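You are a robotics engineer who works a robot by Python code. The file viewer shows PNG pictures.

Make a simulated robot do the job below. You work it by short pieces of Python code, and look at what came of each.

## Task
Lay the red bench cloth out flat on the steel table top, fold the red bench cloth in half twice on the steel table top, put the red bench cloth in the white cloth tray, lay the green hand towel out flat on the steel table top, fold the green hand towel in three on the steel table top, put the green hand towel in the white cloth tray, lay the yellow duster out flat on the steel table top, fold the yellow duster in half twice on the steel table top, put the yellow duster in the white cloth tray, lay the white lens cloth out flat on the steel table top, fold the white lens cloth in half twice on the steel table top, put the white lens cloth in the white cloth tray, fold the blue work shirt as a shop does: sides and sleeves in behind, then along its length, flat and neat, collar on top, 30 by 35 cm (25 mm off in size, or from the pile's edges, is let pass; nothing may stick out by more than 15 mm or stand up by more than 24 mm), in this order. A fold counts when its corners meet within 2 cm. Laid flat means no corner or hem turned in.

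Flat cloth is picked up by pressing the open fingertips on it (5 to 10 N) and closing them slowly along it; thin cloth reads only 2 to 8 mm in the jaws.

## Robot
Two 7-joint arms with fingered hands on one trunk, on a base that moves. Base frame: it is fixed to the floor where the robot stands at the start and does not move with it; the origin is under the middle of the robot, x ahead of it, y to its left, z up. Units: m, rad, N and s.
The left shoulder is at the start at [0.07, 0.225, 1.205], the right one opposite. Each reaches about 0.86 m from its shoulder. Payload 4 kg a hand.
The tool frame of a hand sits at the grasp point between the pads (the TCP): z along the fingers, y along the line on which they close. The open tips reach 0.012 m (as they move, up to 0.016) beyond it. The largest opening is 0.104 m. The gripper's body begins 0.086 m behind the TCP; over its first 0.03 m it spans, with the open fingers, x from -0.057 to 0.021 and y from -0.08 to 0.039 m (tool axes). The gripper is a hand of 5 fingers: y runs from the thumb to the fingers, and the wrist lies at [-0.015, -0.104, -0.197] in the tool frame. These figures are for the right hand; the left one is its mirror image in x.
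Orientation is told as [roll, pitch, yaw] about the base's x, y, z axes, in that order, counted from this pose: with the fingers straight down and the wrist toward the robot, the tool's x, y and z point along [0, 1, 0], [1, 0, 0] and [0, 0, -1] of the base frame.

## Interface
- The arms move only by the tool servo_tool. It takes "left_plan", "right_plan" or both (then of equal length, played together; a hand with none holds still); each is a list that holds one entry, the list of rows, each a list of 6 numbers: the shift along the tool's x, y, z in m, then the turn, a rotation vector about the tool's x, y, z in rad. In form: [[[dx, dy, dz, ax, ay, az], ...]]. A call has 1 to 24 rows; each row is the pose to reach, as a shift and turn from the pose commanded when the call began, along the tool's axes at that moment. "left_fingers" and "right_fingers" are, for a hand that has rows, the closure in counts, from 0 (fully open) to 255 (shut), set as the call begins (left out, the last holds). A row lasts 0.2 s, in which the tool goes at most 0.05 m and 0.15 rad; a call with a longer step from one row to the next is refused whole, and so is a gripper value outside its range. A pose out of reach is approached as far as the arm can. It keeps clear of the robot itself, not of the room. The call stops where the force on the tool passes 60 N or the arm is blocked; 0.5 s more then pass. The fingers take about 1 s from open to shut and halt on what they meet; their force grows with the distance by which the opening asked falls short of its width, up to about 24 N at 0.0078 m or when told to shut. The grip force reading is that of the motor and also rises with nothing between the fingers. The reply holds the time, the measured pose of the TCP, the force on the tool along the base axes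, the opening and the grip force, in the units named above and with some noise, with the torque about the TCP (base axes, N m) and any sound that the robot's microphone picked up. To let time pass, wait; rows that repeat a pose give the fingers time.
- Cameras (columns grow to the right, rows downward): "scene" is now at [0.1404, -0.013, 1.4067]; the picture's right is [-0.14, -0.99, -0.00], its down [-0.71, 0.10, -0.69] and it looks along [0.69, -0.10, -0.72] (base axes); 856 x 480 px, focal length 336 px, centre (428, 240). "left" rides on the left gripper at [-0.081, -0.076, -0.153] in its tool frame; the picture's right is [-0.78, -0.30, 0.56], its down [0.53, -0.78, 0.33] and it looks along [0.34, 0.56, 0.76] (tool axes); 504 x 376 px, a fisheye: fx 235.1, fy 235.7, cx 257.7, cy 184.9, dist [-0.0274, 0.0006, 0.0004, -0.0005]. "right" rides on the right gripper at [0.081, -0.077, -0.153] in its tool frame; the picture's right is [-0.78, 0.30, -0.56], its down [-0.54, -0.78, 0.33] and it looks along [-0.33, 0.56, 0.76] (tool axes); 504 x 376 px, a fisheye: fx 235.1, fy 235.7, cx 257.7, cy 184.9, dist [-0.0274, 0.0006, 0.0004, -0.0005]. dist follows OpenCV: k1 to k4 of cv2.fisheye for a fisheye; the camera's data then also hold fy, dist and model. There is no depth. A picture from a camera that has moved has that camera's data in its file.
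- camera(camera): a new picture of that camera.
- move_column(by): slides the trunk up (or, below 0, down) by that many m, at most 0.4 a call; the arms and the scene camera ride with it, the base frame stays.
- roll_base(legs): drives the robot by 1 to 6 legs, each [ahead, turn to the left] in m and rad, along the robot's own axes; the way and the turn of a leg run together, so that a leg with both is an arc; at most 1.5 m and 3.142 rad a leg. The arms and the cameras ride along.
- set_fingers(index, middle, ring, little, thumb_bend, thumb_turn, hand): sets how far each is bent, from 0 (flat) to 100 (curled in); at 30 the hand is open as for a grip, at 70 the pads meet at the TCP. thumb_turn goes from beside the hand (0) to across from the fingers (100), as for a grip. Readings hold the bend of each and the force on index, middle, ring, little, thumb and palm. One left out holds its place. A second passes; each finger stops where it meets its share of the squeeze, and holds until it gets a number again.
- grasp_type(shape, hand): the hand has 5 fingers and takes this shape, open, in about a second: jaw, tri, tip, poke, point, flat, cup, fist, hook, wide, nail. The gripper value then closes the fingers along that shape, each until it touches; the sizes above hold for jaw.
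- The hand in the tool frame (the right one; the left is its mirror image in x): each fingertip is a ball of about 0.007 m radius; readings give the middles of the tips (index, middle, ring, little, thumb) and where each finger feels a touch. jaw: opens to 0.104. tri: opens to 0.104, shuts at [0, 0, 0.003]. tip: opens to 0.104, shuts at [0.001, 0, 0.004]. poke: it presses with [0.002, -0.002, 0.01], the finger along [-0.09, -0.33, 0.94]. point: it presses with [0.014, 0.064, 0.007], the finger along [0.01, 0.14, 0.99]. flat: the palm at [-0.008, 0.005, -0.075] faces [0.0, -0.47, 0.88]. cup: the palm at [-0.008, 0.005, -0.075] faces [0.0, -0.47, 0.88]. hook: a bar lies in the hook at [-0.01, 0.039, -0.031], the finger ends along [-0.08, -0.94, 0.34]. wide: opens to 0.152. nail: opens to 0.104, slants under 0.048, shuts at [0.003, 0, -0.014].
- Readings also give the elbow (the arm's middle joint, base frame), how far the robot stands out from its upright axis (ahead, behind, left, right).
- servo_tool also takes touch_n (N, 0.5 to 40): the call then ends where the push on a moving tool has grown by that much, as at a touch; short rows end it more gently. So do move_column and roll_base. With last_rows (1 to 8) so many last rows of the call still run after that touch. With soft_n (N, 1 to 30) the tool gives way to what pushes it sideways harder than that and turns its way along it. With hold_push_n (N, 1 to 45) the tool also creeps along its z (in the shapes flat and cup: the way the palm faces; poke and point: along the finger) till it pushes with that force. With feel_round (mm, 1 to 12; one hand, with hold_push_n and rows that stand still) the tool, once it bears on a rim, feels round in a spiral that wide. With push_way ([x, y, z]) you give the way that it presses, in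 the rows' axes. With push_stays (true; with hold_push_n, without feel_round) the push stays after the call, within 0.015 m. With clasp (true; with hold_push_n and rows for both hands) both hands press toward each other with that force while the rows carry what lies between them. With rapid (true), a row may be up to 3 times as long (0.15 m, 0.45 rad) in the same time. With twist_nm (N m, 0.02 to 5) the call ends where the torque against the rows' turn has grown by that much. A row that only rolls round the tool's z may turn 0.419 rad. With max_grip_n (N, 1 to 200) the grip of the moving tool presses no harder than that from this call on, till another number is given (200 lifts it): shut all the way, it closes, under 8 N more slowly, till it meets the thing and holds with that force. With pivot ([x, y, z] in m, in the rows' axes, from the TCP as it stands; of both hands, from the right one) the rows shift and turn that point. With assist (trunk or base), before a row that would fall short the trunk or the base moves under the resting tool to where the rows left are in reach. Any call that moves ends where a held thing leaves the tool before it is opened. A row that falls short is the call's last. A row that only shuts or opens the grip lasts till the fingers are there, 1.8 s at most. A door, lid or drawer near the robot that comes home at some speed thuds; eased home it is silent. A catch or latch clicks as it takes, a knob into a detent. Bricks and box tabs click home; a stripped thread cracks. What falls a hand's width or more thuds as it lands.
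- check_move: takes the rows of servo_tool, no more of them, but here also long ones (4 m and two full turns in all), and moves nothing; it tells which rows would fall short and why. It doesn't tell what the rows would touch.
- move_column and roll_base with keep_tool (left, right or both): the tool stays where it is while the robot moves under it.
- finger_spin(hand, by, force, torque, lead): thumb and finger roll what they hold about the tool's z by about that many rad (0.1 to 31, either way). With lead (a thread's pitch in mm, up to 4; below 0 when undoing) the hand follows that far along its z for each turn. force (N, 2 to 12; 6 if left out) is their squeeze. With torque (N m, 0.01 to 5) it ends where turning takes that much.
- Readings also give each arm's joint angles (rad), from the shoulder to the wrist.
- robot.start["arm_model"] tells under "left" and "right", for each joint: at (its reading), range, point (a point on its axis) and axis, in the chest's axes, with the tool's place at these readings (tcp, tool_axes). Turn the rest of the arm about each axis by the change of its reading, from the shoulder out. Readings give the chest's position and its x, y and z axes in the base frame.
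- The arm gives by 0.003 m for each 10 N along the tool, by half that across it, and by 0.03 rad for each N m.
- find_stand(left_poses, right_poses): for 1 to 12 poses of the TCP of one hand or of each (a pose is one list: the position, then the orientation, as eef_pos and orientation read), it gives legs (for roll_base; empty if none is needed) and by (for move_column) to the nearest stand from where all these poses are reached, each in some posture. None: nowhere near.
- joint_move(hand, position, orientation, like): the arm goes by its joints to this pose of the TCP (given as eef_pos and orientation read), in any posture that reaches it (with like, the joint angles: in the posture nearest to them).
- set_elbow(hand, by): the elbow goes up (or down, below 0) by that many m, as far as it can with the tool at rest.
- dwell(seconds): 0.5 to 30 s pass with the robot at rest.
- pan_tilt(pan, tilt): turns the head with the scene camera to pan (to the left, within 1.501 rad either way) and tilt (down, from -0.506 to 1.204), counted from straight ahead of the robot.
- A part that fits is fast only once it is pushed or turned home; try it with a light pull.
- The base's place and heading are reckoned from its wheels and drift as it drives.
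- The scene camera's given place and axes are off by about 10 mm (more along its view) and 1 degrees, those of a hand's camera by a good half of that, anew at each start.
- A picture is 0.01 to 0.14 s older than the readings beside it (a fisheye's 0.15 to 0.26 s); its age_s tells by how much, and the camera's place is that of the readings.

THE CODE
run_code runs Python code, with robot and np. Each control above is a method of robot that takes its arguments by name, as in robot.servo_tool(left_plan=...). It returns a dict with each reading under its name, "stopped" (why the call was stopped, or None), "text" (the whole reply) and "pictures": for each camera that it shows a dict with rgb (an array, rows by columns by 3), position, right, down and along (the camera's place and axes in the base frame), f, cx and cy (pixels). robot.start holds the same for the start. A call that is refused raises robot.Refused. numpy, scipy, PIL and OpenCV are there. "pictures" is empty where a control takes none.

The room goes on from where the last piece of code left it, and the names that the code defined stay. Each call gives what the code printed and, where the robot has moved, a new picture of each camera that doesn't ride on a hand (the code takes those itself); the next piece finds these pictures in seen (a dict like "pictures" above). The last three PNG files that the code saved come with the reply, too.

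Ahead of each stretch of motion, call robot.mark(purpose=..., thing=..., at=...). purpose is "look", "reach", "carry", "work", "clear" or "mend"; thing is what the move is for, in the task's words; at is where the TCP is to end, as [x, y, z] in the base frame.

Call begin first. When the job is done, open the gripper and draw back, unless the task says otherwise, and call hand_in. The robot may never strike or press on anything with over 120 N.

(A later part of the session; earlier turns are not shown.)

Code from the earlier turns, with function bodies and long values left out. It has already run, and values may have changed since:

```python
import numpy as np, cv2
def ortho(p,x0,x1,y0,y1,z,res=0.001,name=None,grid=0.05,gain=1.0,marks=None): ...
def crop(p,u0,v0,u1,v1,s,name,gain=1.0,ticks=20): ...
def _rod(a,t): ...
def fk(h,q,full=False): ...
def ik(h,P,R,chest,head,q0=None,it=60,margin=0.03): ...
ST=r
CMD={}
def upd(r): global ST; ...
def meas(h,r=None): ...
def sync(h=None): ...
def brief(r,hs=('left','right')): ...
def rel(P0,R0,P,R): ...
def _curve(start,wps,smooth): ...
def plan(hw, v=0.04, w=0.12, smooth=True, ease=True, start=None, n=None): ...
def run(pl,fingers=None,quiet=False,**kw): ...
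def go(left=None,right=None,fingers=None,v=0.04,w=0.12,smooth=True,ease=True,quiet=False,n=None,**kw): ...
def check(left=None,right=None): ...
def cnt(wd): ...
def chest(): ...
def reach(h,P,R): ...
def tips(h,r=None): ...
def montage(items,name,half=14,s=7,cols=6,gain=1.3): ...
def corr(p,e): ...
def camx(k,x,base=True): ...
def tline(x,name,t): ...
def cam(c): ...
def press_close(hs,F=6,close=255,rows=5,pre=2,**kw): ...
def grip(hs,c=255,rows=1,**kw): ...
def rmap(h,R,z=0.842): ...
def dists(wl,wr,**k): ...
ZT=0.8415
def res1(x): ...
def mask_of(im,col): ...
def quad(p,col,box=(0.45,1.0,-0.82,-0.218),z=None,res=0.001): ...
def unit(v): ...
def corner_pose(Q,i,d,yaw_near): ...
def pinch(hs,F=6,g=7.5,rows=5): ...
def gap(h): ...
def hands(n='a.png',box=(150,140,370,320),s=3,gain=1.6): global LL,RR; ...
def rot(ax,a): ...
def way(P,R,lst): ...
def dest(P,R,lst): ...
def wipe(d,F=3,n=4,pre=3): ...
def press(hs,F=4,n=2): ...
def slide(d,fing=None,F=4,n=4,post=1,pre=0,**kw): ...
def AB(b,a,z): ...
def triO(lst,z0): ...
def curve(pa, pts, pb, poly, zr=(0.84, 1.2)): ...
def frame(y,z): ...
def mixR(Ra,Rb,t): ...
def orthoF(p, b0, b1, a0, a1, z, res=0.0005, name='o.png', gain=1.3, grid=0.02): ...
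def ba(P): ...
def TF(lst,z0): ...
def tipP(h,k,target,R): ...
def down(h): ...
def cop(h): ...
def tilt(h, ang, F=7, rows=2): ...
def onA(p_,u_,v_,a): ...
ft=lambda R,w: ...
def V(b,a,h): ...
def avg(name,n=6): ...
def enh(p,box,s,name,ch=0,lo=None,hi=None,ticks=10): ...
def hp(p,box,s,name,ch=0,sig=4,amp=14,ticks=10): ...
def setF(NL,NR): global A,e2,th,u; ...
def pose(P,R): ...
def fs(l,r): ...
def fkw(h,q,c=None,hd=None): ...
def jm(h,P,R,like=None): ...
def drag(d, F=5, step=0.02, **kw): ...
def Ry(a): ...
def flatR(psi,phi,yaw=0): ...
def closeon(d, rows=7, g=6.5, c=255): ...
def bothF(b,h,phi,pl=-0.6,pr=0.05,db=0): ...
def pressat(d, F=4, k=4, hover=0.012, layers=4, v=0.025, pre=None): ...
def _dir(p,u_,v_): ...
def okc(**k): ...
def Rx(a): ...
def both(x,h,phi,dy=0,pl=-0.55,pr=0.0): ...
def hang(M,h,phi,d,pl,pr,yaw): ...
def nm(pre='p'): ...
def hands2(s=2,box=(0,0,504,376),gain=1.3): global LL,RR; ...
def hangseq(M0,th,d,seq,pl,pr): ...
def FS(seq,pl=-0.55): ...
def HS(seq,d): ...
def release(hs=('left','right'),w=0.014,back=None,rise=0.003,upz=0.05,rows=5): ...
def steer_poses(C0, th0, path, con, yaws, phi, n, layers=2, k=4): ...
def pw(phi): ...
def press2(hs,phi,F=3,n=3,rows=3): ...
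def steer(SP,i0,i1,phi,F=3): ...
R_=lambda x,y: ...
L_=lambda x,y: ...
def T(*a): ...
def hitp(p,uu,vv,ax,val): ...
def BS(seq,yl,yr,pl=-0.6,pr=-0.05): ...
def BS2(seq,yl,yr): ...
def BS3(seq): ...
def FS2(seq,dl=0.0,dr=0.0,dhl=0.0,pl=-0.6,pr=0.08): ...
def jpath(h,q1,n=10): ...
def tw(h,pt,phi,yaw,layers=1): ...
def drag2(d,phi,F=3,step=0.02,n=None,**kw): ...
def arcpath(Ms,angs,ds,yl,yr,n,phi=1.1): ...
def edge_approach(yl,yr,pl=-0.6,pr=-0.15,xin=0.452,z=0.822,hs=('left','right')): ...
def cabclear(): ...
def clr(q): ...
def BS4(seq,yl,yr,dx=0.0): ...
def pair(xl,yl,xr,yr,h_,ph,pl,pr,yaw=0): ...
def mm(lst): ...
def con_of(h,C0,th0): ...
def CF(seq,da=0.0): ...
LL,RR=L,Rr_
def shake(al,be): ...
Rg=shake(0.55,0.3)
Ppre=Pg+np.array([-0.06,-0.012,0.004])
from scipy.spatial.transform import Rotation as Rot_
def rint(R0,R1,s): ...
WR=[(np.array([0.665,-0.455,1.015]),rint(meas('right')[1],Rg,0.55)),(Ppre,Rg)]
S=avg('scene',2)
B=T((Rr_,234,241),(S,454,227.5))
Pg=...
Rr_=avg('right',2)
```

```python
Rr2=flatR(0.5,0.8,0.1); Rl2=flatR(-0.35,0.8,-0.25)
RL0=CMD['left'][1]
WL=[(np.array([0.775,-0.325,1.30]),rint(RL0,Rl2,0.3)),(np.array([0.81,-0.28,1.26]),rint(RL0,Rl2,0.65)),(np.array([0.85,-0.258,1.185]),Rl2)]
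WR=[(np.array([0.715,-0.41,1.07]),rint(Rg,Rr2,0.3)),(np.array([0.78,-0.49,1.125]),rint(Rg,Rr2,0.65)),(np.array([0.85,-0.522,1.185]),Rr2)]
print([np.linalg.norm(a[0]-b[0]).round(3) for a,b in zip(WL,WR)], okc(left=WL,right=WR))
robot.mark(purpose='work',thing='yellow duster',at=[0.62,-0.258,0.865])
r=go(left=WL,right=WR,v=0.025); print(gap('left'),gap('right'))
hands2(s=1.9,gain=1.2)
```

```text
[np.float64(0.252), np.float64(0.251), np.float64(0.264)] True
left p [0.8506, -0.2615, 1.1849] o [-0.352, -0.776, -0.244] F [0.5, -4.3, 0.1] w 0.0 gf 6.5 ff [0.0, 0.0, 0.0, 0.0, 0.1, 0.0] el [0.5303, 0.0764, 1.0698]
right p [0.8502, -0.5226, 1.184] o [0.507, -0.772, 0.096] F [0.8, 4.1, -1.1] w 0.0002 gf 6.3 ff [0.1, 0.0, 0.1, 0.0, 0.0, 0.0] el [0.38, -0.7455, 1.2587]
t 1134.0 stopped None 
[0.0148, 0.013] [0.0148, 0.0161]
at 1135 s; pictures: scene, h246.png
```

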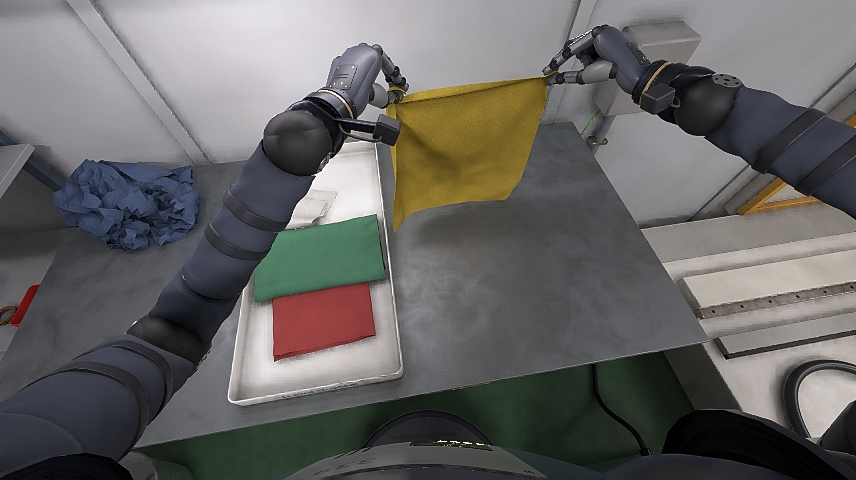

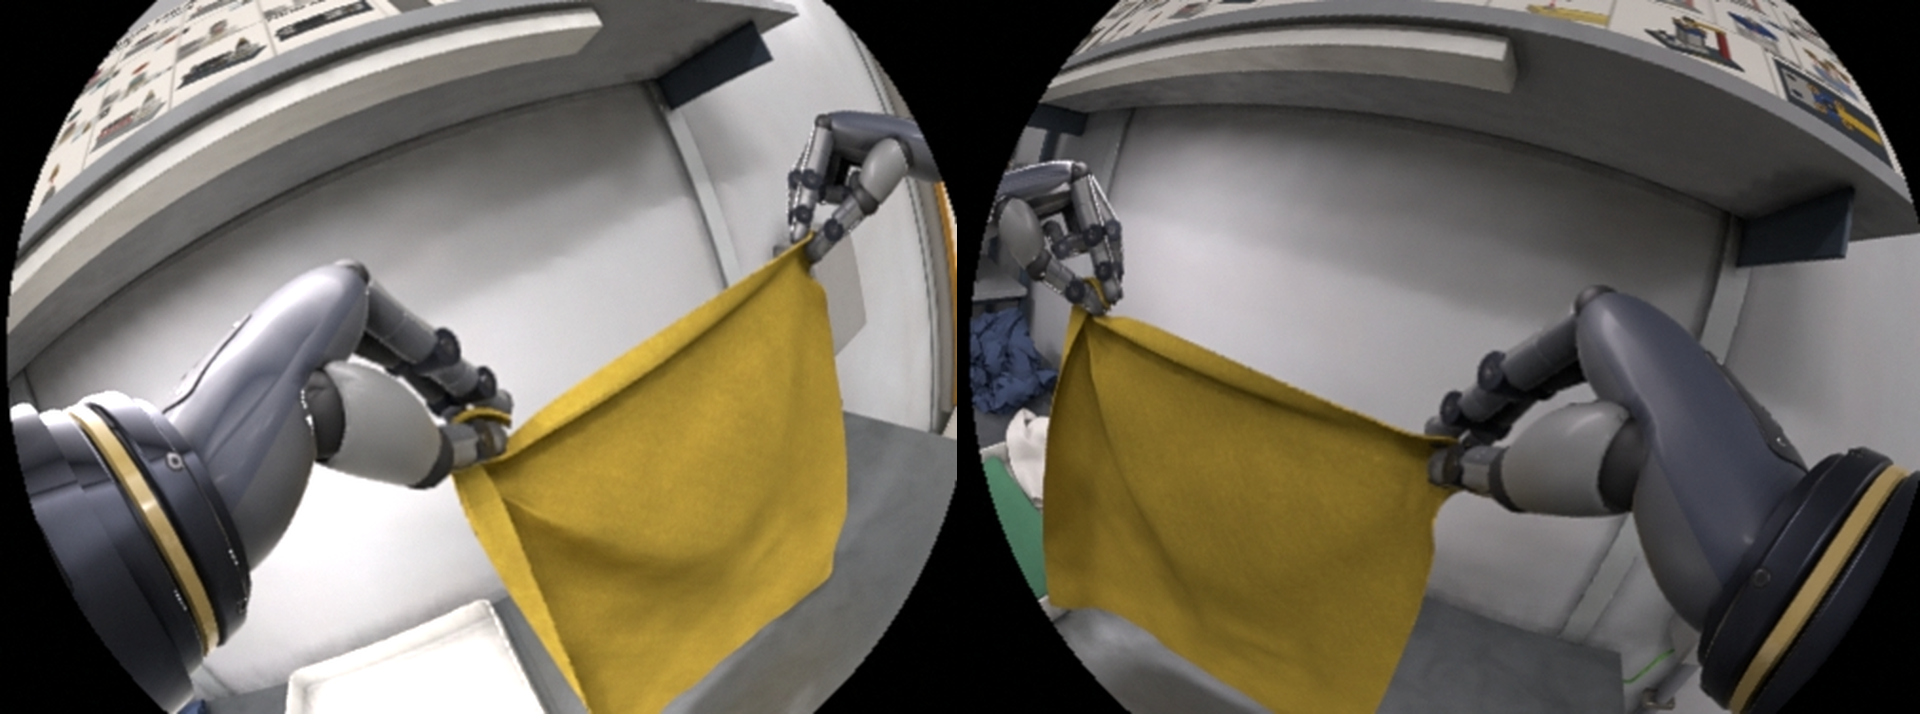

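```python
import inspect
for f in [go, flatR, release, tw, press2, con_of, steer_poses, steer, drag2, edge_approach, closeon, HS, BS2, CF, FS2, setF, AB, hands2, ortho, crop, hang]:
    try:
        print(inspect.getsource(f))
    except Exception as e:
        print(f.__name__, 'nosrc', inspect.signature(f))
```

```text
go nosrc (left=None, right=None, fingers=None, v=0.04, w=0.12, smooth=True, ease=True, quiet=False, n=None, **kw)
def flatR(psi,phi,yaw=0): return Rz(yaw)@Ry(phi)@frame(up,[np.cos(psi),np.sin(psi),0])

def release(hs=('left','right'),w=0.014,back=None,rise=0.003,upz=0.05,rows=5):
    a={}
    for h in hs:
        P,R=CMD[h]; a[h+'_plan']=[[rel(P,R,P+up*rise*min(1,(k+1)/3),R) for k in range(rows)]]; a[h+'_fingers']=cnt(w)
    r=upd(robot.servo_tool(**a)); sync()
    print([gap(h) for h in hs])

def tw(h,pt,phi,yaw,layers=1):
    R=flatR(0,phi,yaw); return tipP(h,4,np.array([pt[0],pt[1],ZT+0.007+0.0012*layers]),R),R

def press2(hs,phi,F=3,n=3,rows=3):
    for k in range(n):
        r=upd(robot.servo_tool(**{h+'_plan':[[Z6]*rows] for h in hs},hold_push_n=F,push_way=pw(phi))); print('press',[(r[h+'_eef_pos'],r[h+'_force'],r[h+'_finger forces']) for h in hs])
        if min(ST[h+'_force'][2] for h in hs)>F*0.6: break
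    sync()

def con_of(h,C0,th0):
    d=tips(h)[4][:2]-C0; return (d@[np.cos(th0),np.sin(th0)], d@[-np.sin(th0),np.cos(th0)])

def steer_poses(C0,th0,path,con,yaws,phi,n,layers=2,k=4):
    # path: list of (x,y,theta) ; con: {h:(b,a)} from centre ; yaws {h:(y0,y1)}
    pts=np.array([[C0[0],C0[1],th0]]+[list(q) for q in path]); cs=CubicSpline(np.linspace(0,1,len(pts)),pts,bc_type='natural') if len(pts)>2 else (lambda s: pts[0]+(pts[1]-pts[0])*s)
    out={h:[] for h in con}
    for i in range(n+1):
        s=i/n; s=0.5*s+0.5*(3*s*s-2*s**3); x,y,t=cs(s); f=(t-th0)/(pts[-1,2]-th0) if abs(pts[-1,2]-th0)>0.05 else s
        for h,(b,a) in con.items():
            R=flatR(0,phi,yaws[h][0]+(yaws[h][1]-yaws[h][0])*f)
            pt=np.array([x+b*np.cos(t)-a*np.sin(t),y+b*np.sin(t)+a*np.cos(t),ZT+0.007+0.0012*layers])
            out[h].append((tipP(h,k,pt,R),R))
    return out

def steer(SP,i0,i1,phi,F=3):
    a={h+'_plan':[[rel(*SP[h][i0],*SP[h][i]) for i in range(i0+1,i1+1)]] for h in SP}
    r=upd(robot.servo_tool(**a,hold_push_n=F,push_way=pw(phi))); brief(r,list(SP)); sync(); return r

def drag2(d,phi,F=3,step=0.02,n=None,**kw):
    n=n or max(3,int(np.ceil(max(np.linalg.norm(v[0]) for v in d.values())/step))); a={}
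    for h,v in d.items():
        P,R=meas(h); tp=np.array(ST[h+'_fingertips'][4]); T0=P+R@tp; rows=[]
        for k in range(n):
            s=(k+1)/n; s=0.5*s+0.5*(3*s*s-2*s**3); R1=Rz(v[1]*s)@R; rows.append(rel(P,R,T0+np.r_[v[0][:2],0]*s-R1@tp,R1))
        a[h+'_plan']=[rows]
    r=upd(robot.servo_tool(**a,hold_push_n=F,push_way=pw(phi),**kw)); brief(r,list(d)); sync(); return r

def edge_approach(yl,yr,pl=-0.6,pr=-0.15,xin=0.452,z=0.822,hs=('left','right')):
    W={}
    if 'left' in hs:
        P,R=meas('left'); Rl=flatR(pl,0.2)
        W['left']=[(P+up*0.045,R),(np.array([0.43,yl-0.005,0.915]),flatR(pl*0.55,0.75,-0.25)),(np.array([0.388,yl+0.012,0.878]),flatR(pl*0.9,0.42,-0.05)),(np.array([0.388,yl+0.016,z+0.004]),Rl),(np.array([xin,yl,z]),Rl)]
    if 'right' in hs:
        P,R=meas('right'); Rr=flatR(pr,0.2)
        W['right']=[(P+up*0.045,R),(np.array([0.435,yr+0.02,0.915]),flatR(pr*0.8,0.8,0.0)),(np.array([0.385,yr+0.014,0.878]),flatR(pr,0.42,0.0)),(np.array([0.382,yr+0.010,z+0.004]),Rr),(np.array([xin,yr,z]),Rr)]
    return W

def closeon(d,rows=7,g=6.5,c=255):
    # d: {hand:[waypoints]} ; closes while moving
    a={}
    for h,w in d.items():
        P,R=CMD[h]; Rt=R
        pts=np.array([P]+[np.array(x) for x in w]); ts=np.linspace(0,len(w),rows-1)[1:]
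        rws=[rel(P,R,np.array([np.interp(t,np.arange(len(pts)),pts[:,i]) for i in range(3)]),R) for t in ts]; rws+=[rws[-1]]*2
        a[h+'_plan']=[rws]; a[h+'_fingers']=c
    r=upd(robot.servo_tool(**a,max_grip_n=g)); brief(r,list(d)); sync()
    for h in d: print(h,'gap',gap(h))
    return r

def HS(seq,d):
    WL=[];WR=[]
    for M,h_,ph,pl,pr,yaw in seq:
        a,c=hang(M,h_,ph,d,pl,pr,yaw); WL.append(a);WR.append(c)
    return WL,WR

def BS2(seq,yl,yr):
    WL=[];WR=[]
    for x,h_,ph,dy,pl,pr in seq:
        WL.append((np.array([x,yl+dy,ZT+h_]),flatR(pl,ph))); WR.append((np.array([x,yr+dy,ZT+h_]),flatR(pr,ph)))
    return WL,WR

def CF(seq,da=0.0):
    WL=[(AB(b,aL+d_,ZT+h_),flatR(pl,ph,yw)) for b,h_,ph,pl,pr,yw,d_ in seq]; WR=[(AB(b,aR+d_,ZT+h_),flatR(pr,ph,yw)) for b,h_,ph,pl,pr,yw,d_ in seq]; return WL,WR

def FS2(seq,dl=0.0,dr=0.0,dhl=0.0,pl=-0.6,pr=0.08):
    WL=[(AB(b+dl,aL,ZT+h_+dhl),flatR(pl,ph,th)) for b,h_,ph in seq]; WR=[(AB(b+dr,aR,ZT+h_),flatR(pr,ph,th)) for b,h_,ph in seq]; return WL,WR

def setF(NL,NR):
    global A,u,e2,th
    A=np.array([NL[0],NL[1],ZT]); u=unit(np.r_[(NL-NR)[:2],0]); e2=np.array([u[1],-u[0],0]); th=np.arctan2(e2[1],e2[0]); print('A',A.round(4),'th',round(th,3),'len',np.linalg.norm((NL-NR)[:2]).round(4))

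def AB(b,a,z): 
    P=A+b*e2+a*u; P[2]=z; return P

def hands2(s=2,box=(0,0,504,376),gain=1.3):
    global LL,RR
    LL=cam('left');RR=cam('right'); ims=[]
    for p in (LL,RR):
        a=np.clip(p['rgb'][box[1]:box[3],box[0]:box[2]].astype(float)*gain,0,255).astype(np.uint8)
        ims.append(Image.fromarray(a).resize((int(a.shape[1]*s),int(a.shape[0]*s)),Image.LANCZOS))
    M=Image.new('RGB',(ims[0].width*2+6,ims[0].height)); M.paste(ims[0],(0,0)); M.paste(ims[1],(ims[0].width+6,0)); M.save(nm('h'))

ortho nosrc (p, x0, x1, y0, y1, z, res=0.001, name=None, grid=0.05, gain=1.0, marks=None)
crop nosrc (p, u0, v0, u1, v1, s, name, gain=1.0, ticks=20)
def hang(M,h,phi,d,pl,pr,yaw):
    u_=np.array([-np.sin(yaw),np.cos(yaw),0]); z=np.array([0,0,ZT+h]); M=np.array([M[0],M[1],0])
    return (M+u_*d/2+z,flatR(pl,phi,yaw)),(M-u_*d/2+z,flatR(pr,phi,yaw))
at 1135 s; pictures: none, as the robot has not moved
```

```python
S=cam('scene'); crop(S,0,0,856,480,1.8,nm('c')); hands2(s=1.8)
print(meas('left')[0],meas('right')[0],ST['left_force'],ST['right_force'],gap('left'),gap('right'))
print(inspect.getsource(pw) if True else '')
```

```text
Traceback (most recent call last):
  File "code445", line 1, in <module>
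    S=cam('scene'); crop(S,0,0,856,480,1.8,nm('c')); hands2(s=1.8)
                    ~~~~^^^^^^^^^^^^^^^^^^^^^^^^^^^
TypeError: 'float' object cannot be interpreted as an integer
at 1137 s; pictures: none, as the robot has not moved
```

```python
S=cam('scene'); crop(S,0,0,856,480,2,nm('c')); hands2(s=1.8)
print(meas('left')[0],meas('right')[0],ST['left_force'],ST['right_force'],gap('left'),gap('right'))
print(pw(1.15))
```

```text
[ 0.8506 -0.2615  1.1849] [ 0.8502 -0.5226  1.184 ] [0.5, -4.3, 0.1] [0.8, 4.1, -1.1] [0.0148, 0.013] [0.0148, 0.0161]
[0.0, -0.4084874408841574, 0.912763940260521]
at 1137 s; pictures: c248.png, h249.png
```

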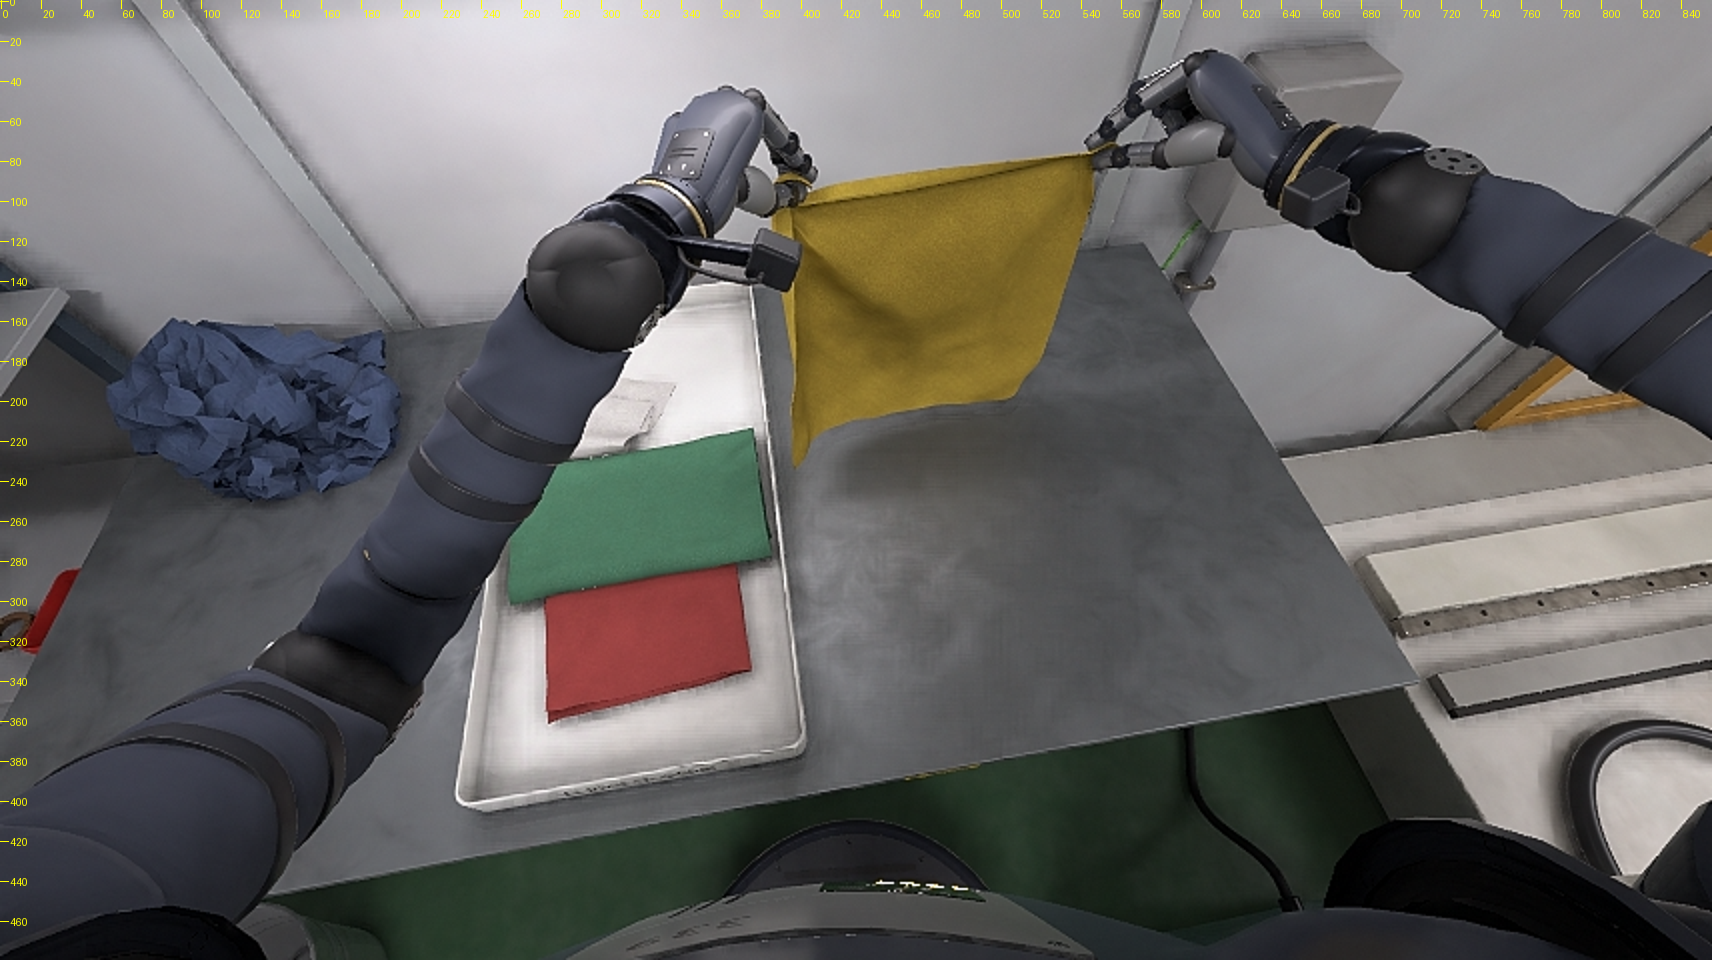

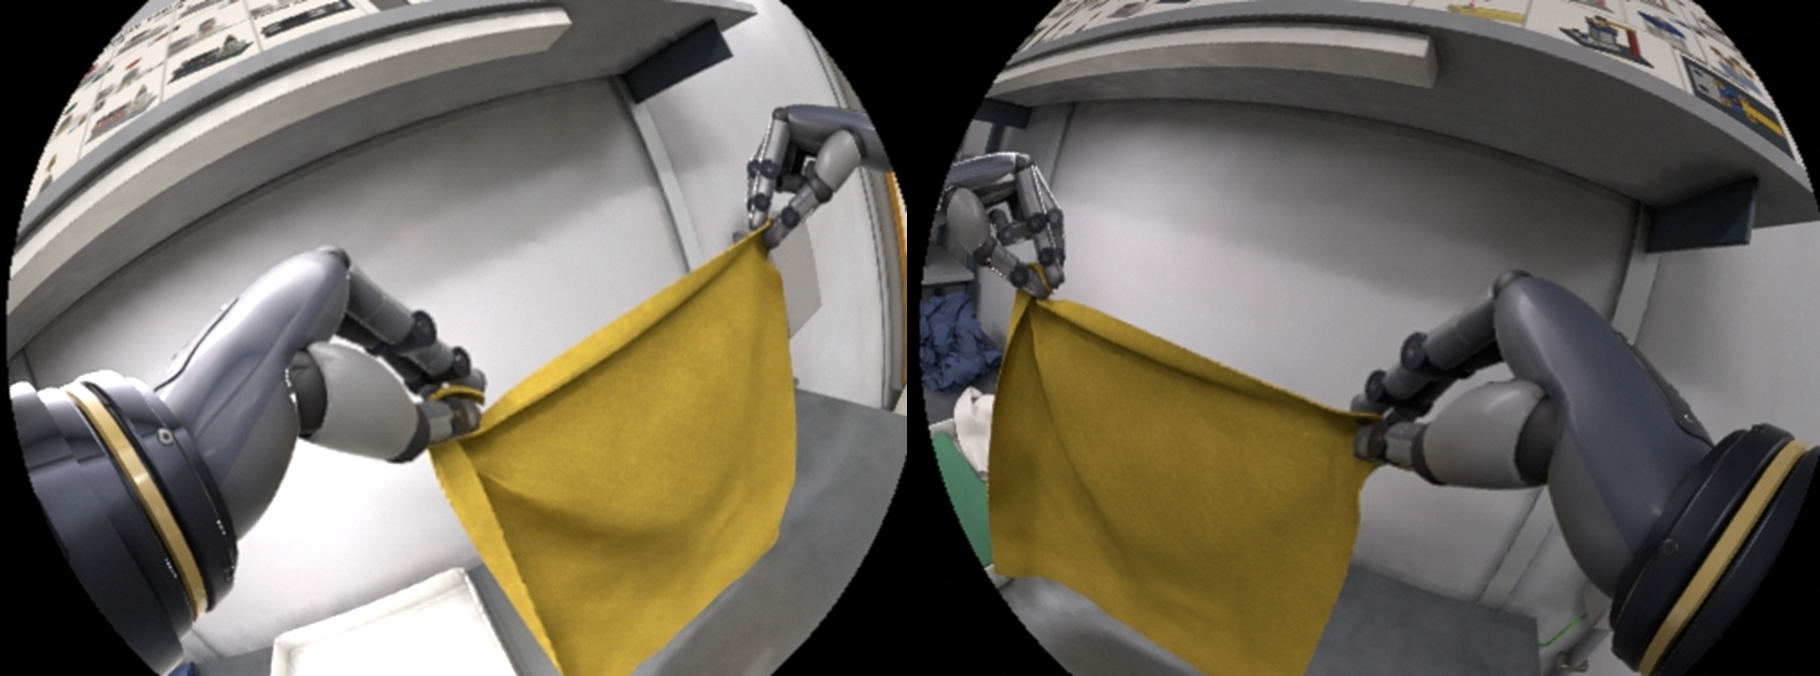

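```python
def Rp(x,y,s=1.8): return (RR,(x-504*s-6)/s,y/s)
def Lp(x,y,s=1.8): return (LL,x/s,y/s)
print(T((S,398,233),Rp(995,574)))
print(T((S,520,178),Lp(778,540)))
print(T((S,410,216),Rp(1040,572)))
def pr2(xl,yl,xr,yr,h,ph,pl,pr,ywl,ywr):
    return (np.array([xl,yl,ZT+h]),flatR(pl,ph,ywl)),(np.array([xr,yr,ZT+h]),flatR(pr,ph,ywr))
seq=[pr2(0.895,-0.262,0.885,-0.514,0.31,0.8,-0.3,0.5,-0.45,0.1),
     pr2(0.865,-0.268,0.86,-0.520,0.262,0.8,-0.3,0.5,-0.45,0.1),
     pr2(0.79,-0.283,0.79,-0.535,0.205,0.8,-0.3,0.45,-0.35,0.1),
     pr2(0.70,-0.30,0.70,-0.552,0.125,0.85,-0.35,0.4,-0.25,0.05),
     pr2(0.645,-0.31,0.645,-0.562,0.06,0.9,-0.35,0.35,-0.15,0.0),
     pr2(0.615,-0.315,0.615,-0.567,0.022,1.0,-0.35,0.35,-0.1,0.0)]
WL=[s[0] for s in seq]; WR=[s[1] for s in seq]
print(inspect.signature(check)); print(check(left=WL,right=WR))
```

```text
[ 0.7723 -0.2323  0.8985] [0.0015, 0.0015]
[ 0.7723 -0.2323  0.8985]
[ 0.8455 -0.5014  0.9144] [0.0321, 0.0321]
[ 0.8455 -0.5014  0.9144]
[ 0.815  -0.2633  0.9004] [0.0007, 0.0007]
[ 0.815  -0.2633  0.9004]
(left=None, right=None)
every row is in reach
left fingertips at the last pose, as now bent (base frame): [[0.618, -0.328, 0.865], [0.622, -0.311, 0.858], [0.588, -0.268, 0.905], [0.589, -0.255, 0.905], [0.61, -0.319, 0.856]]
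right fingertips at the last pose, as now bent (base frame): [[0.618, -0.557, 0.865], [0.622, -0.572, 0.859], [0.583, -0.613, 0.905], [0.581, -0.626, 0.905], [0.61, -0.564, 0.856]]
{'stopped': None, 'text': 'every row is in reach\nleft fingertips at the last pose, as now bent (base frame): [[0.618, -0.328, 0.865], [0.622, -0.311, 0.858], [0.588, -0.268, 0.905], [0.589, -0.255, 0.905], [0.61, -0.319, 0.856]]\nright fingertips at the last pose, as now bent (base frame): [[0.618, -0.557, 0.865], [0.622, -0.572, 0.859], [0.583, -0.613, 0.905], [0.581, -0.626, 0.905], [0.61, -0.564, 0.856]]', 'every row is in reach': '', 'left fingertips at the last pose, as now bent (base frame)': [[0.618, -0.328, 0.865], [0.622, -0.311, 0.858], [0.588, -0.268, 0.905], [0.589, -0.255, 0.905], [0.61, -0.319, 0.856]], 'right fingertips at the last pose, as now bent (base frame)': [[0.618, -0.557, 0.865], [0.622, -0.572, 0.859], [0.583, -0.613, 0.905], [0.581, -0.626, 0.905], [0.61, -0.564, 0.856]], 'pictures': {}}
at 1137 s; pictures: scene
```

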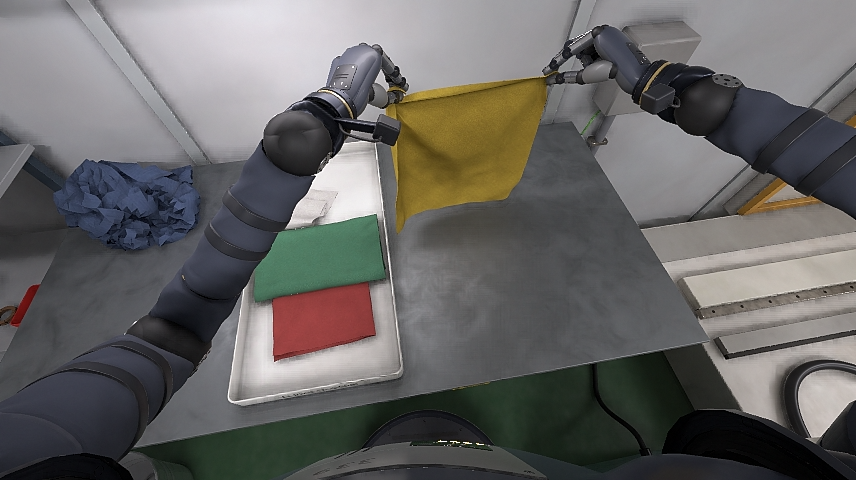

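```python
robot.mark(purpose='work',thing='yellow duster',at=[0.615,-0.44,0.865])
r=go(left=WL[:3],right=WR[:3],v=0.035)
hands2(s=1.8)
```

```text
left p [0.7897, -0.2846, 1.0466] o [-0.301, -0.774, -0.343] F [-0.3, 0.2, -0.4] w 0.0 gf 6.7 ff [0.0, 0.0, 0.0, 0.1, 0.0, 0.1] el [0.4219, 0.067, 1.0114]
right p [0.7908, -0.5352, 1.0476] o [0.455, -0.78, 0.096] F [-0.5, 0.6, -0.1] w 0.0002 gf 6.5 ff [0.1, 0.0, 0.0, 0.0, 0.0, 0.0] el [0.3078, -0.7183, 1.1562]
t 1138.9 stopped None
at 1139 s; pictures: scene, h250.png
```

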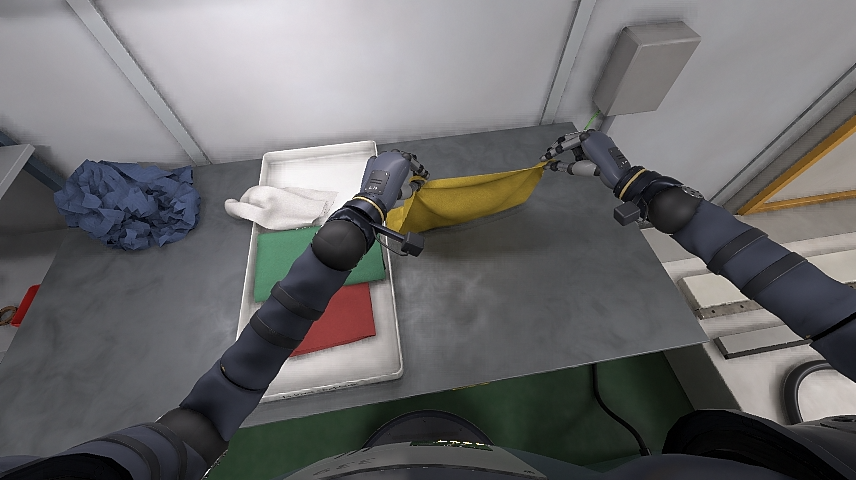

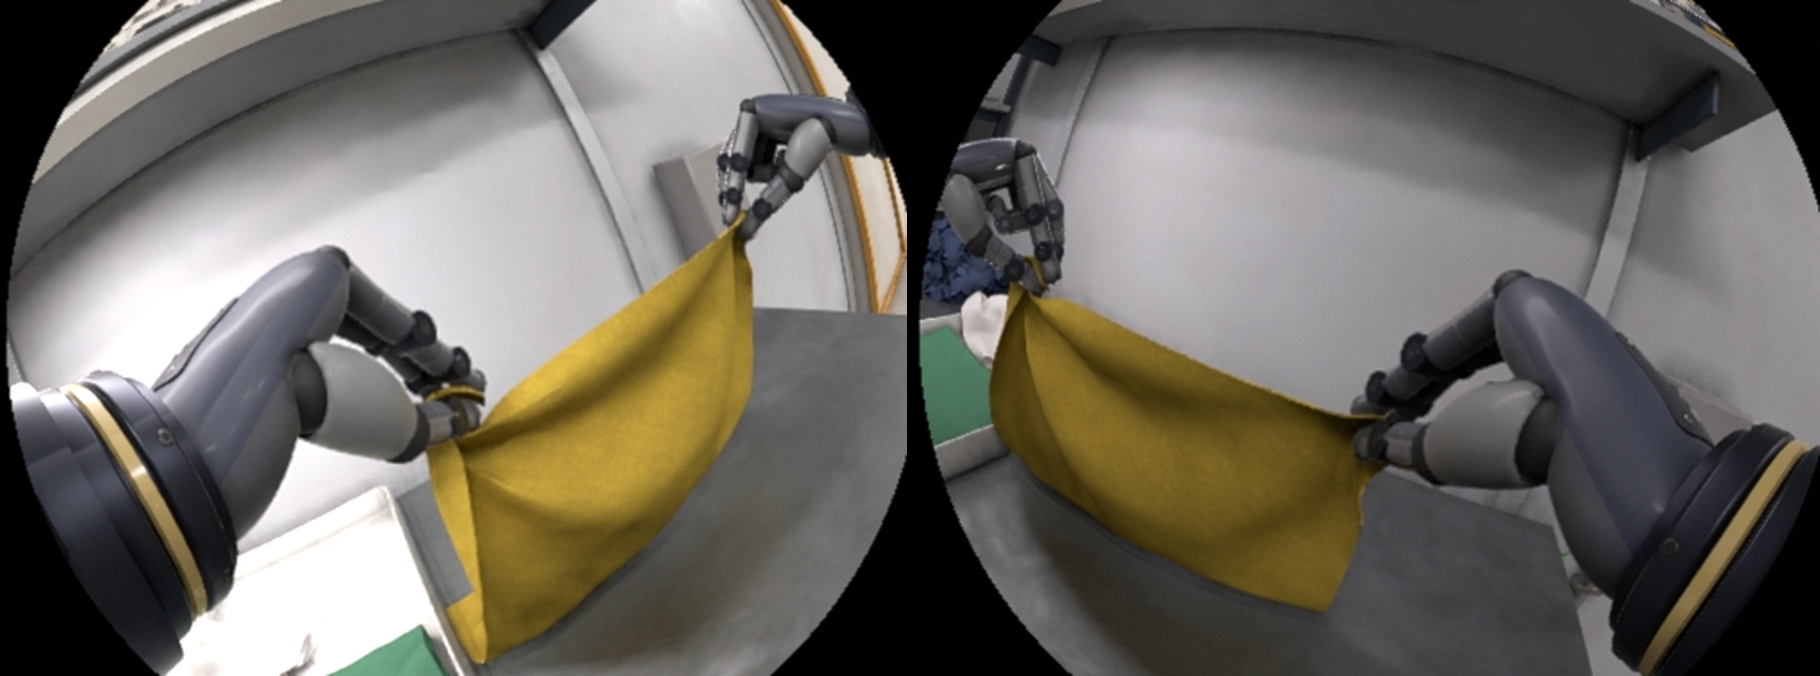

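```python
r=go(left=WL[3:],right=WR[3:],v=0.035)
S=cam('scene'); crop(S,330,180,650,400,4,nm('c')); hands2(s=1.8)
```

```text
left p [0.6167, -0.3167, 0.8633] o [-0.35, -0.574, -0.096] F [0.2, 0.3, 0.2] w 0.0 gf 6.4 ff [0.0, 0.0, 0.0, 0.0, 0.1, 0.0] el [0.3198, 0.0667, 0.9961]
right p [0.6133, -0.565, 0.8616] o [0.357, -0.574, -0.008] F [-0.4, 0.1, 0.2] w 0.0002 gf 6.0 ff [0.1, 0.0, 0.0, 0.0, 0.0, 0.1] el [0.1564, -0.6556, 1.1087]
t 1142.6 stopped None
at 1143 s; pictures: scene, c251.png, h252.png
```

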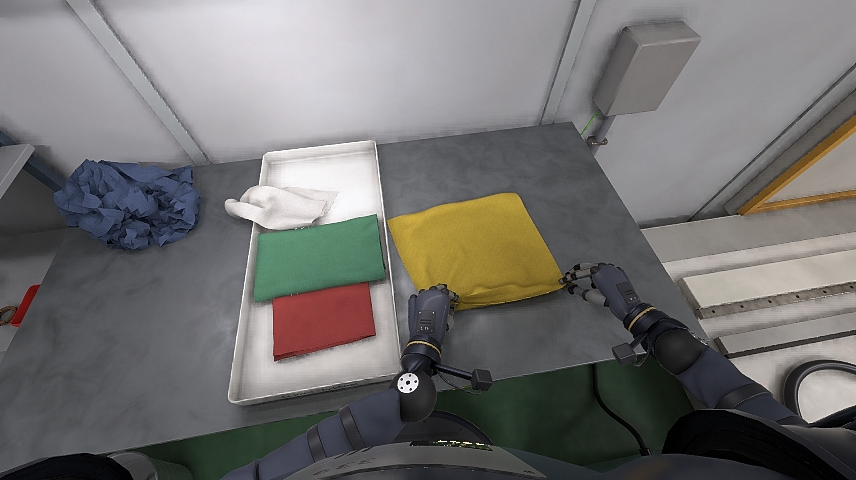

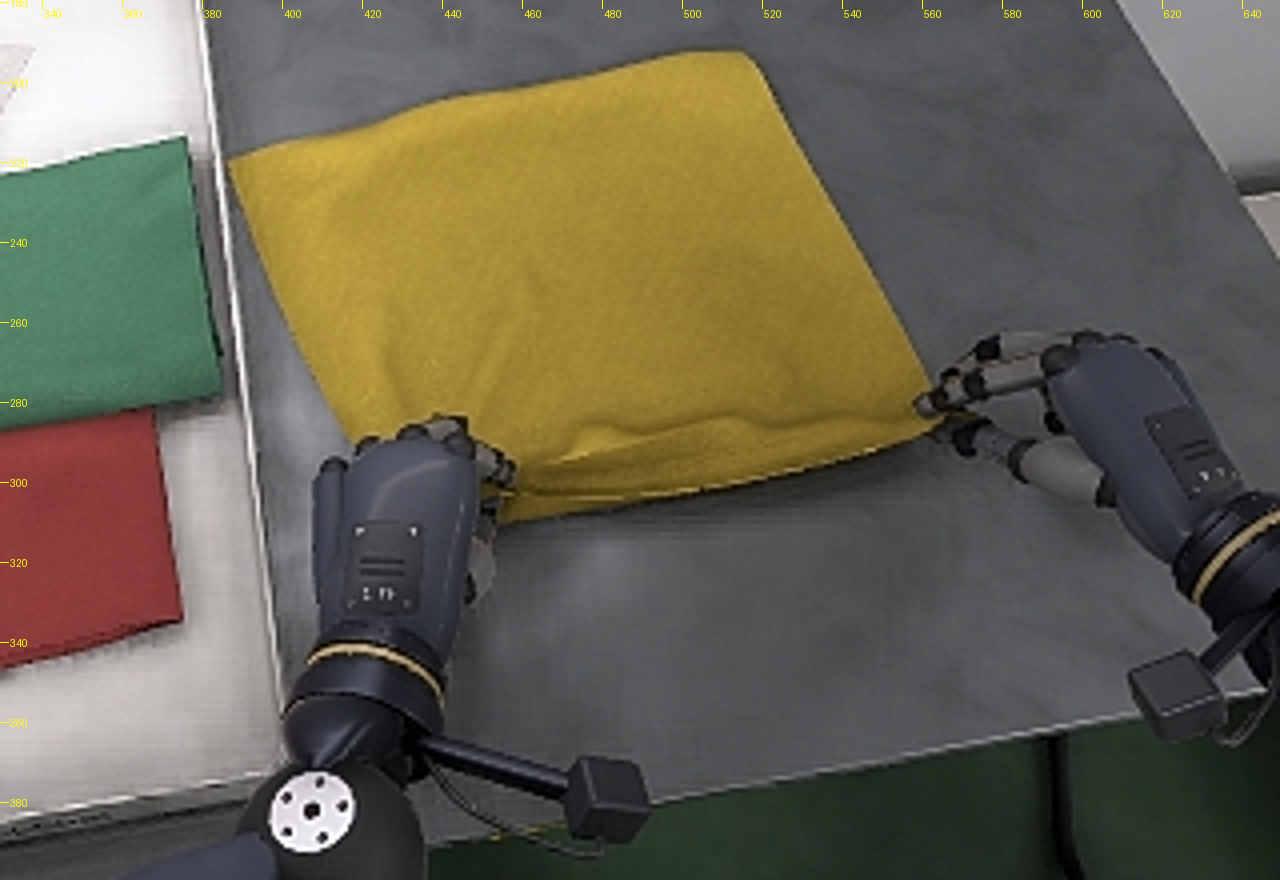

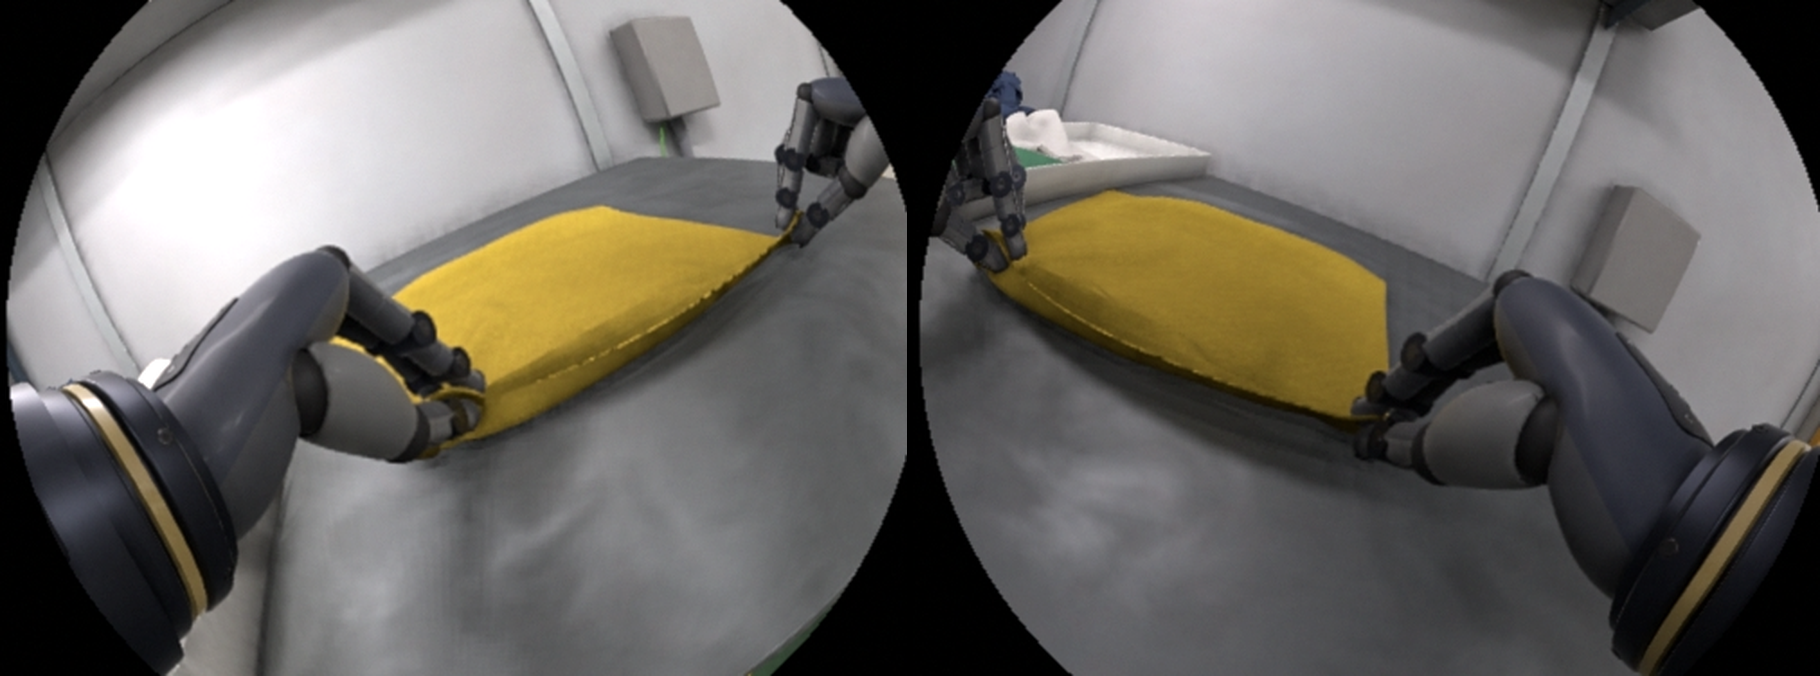

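```python
S=avg('scene',4); ortho(S,0.5,1.0,-0.70,-0.15,ZT+0.002,res=0.0005,name=nm('o'))
crop(LL,270,90,380,150,10,nm('c')); crop(RR,180,100,300,200,8,nm('c'))
```

```text
at 1143 s; pictures: o253.png, c254.png, c255.png
```

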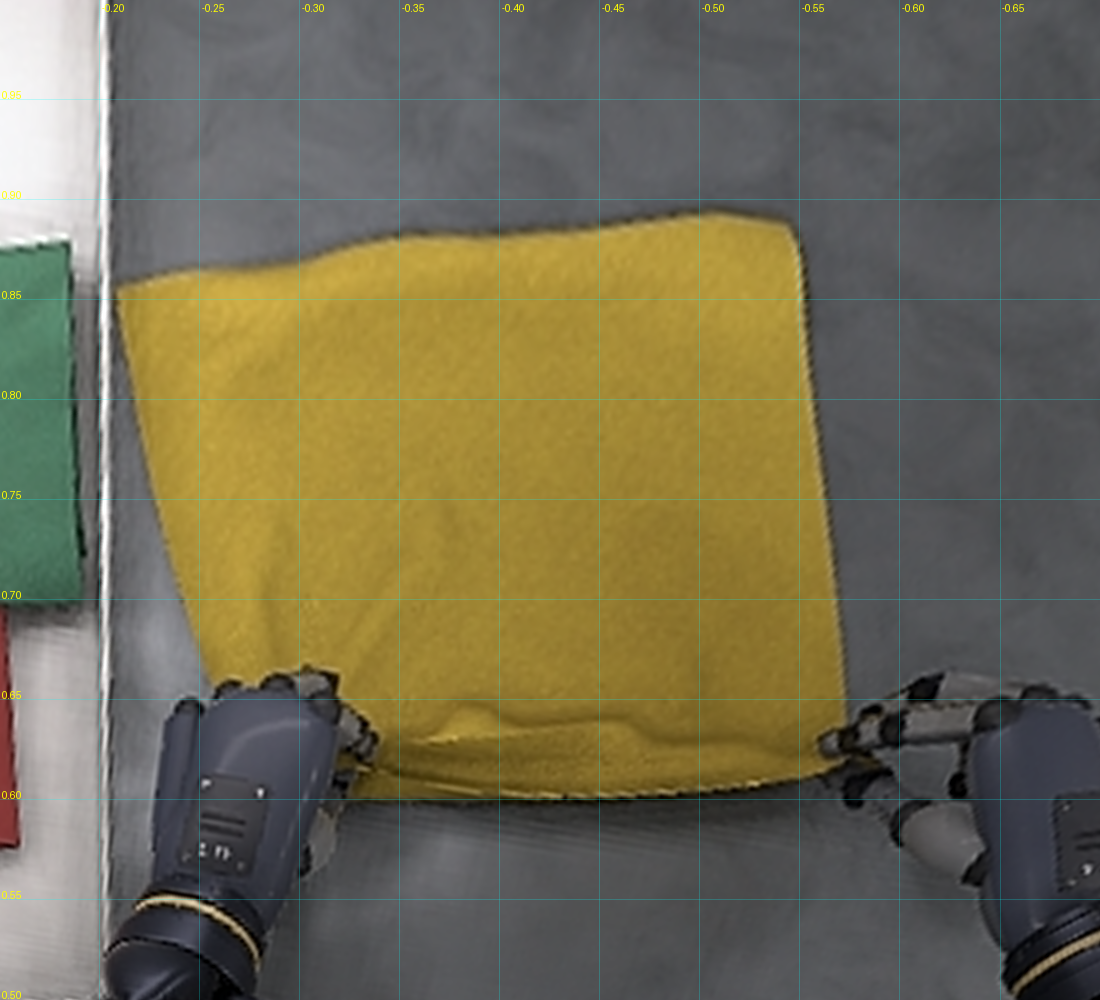

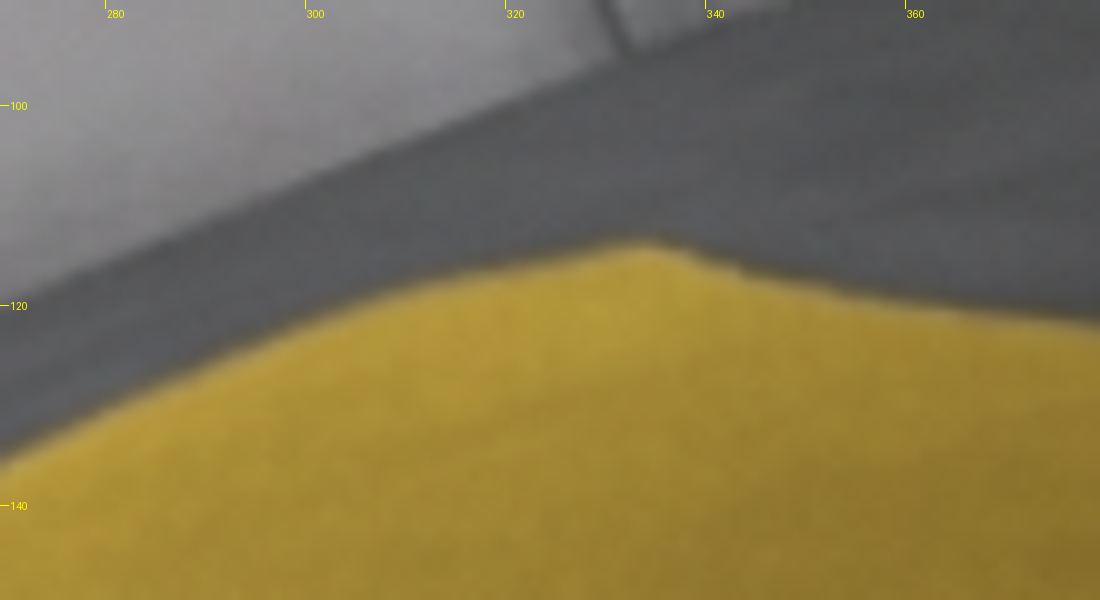

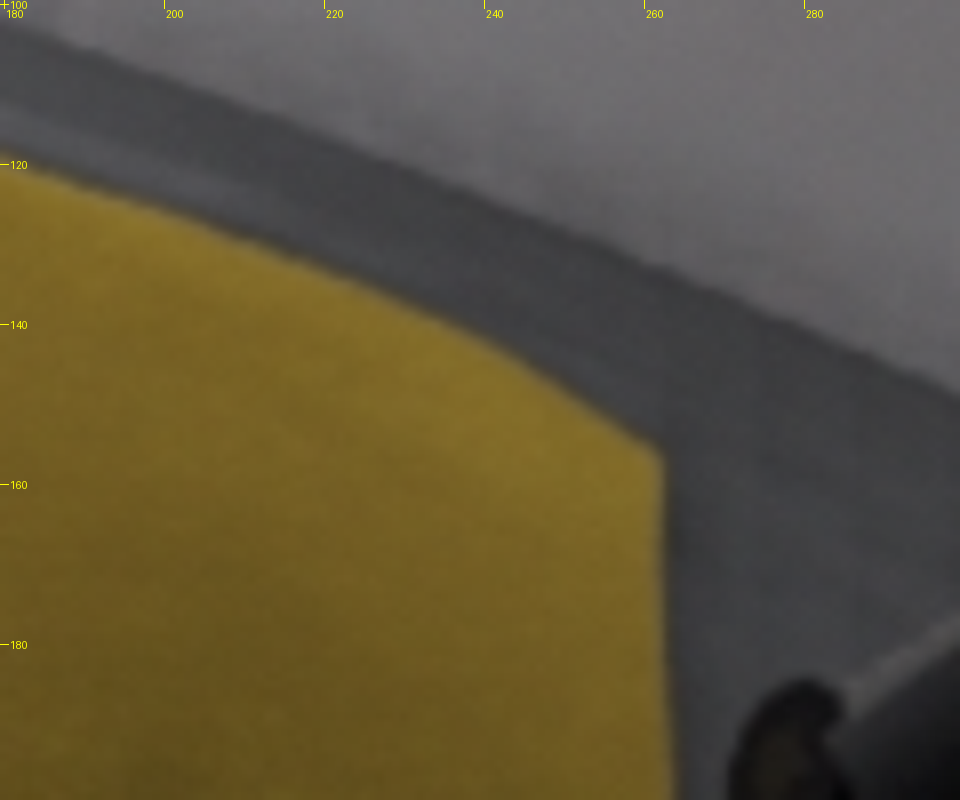

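```python
robot.mark(purpose='work',thing='yellow duster',at=[0.50,-0.42,0.865])
r=upd(robot.roll_base(legs=[[-0.14,-0.25]],keep_tool='both')); brief(r); sync(); print(chest()); print(r['text'][:600])
```

```text
left p [0.6141, -0.3216, 0.8622] o [-0.346, -0.573, -0.108] F [0.5, -0.5, -0.6] w 0.0 gf 6.5 ff [0.0, 0.0, 0.0, 0.0, 0.0, 0.0] el [0.318, 0.0642, 1.0067]
right p [0.6099, -0.5701, 0.8627] o [0.353, -0.575, -0.012] F [-0.4, 0.7, 0.3] w 0.0002 gf 6.3 ff [0.0, 0.0, 0.1, 0.0, 0.0, 0.0] el [0.1441, -0.6359, 1.0888]
t 1146.8 stopped None 
(array([ 0.0968, -0.1747,  1.3245]), -0.36)
t: 1146.8
left_eef_pos: [0.6141, -0.3216, 0.8622]
left_orientation: [-0.346, -0.573, -0.108]
left_force: [0.5, -0.5, -0.6]
left_ft_torque: [-0.02, -0.01, 0.01]
left_gripper_width: 0.0
left_gripper_force: 6.5
left_shape: tri
left_bend: [70.0, 71.0, 100.0, 100.0, 70.0, 100.0]
left_finger forces: [0.0, 0.0, 0.0, 0.0, 0.0, 0.0]
left_fingertips: [[-0.0099, 0.0032, 0.0036], [0.0082, 0.0, 0.0041], [0.0245, -0.0052, -0.0652], [0.0363, -0.0045, -0.0699], [-0.0013, -0.0088, 0.0035]]
left_joint angles: [0.126, 0.267, -0.852, 1.593, -0.956, -0.805, 1.698]
left_elbow: [0.318, 0.0642, 1.0067]
right_eef_pos:
at 1147 s; pictures: scene
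```

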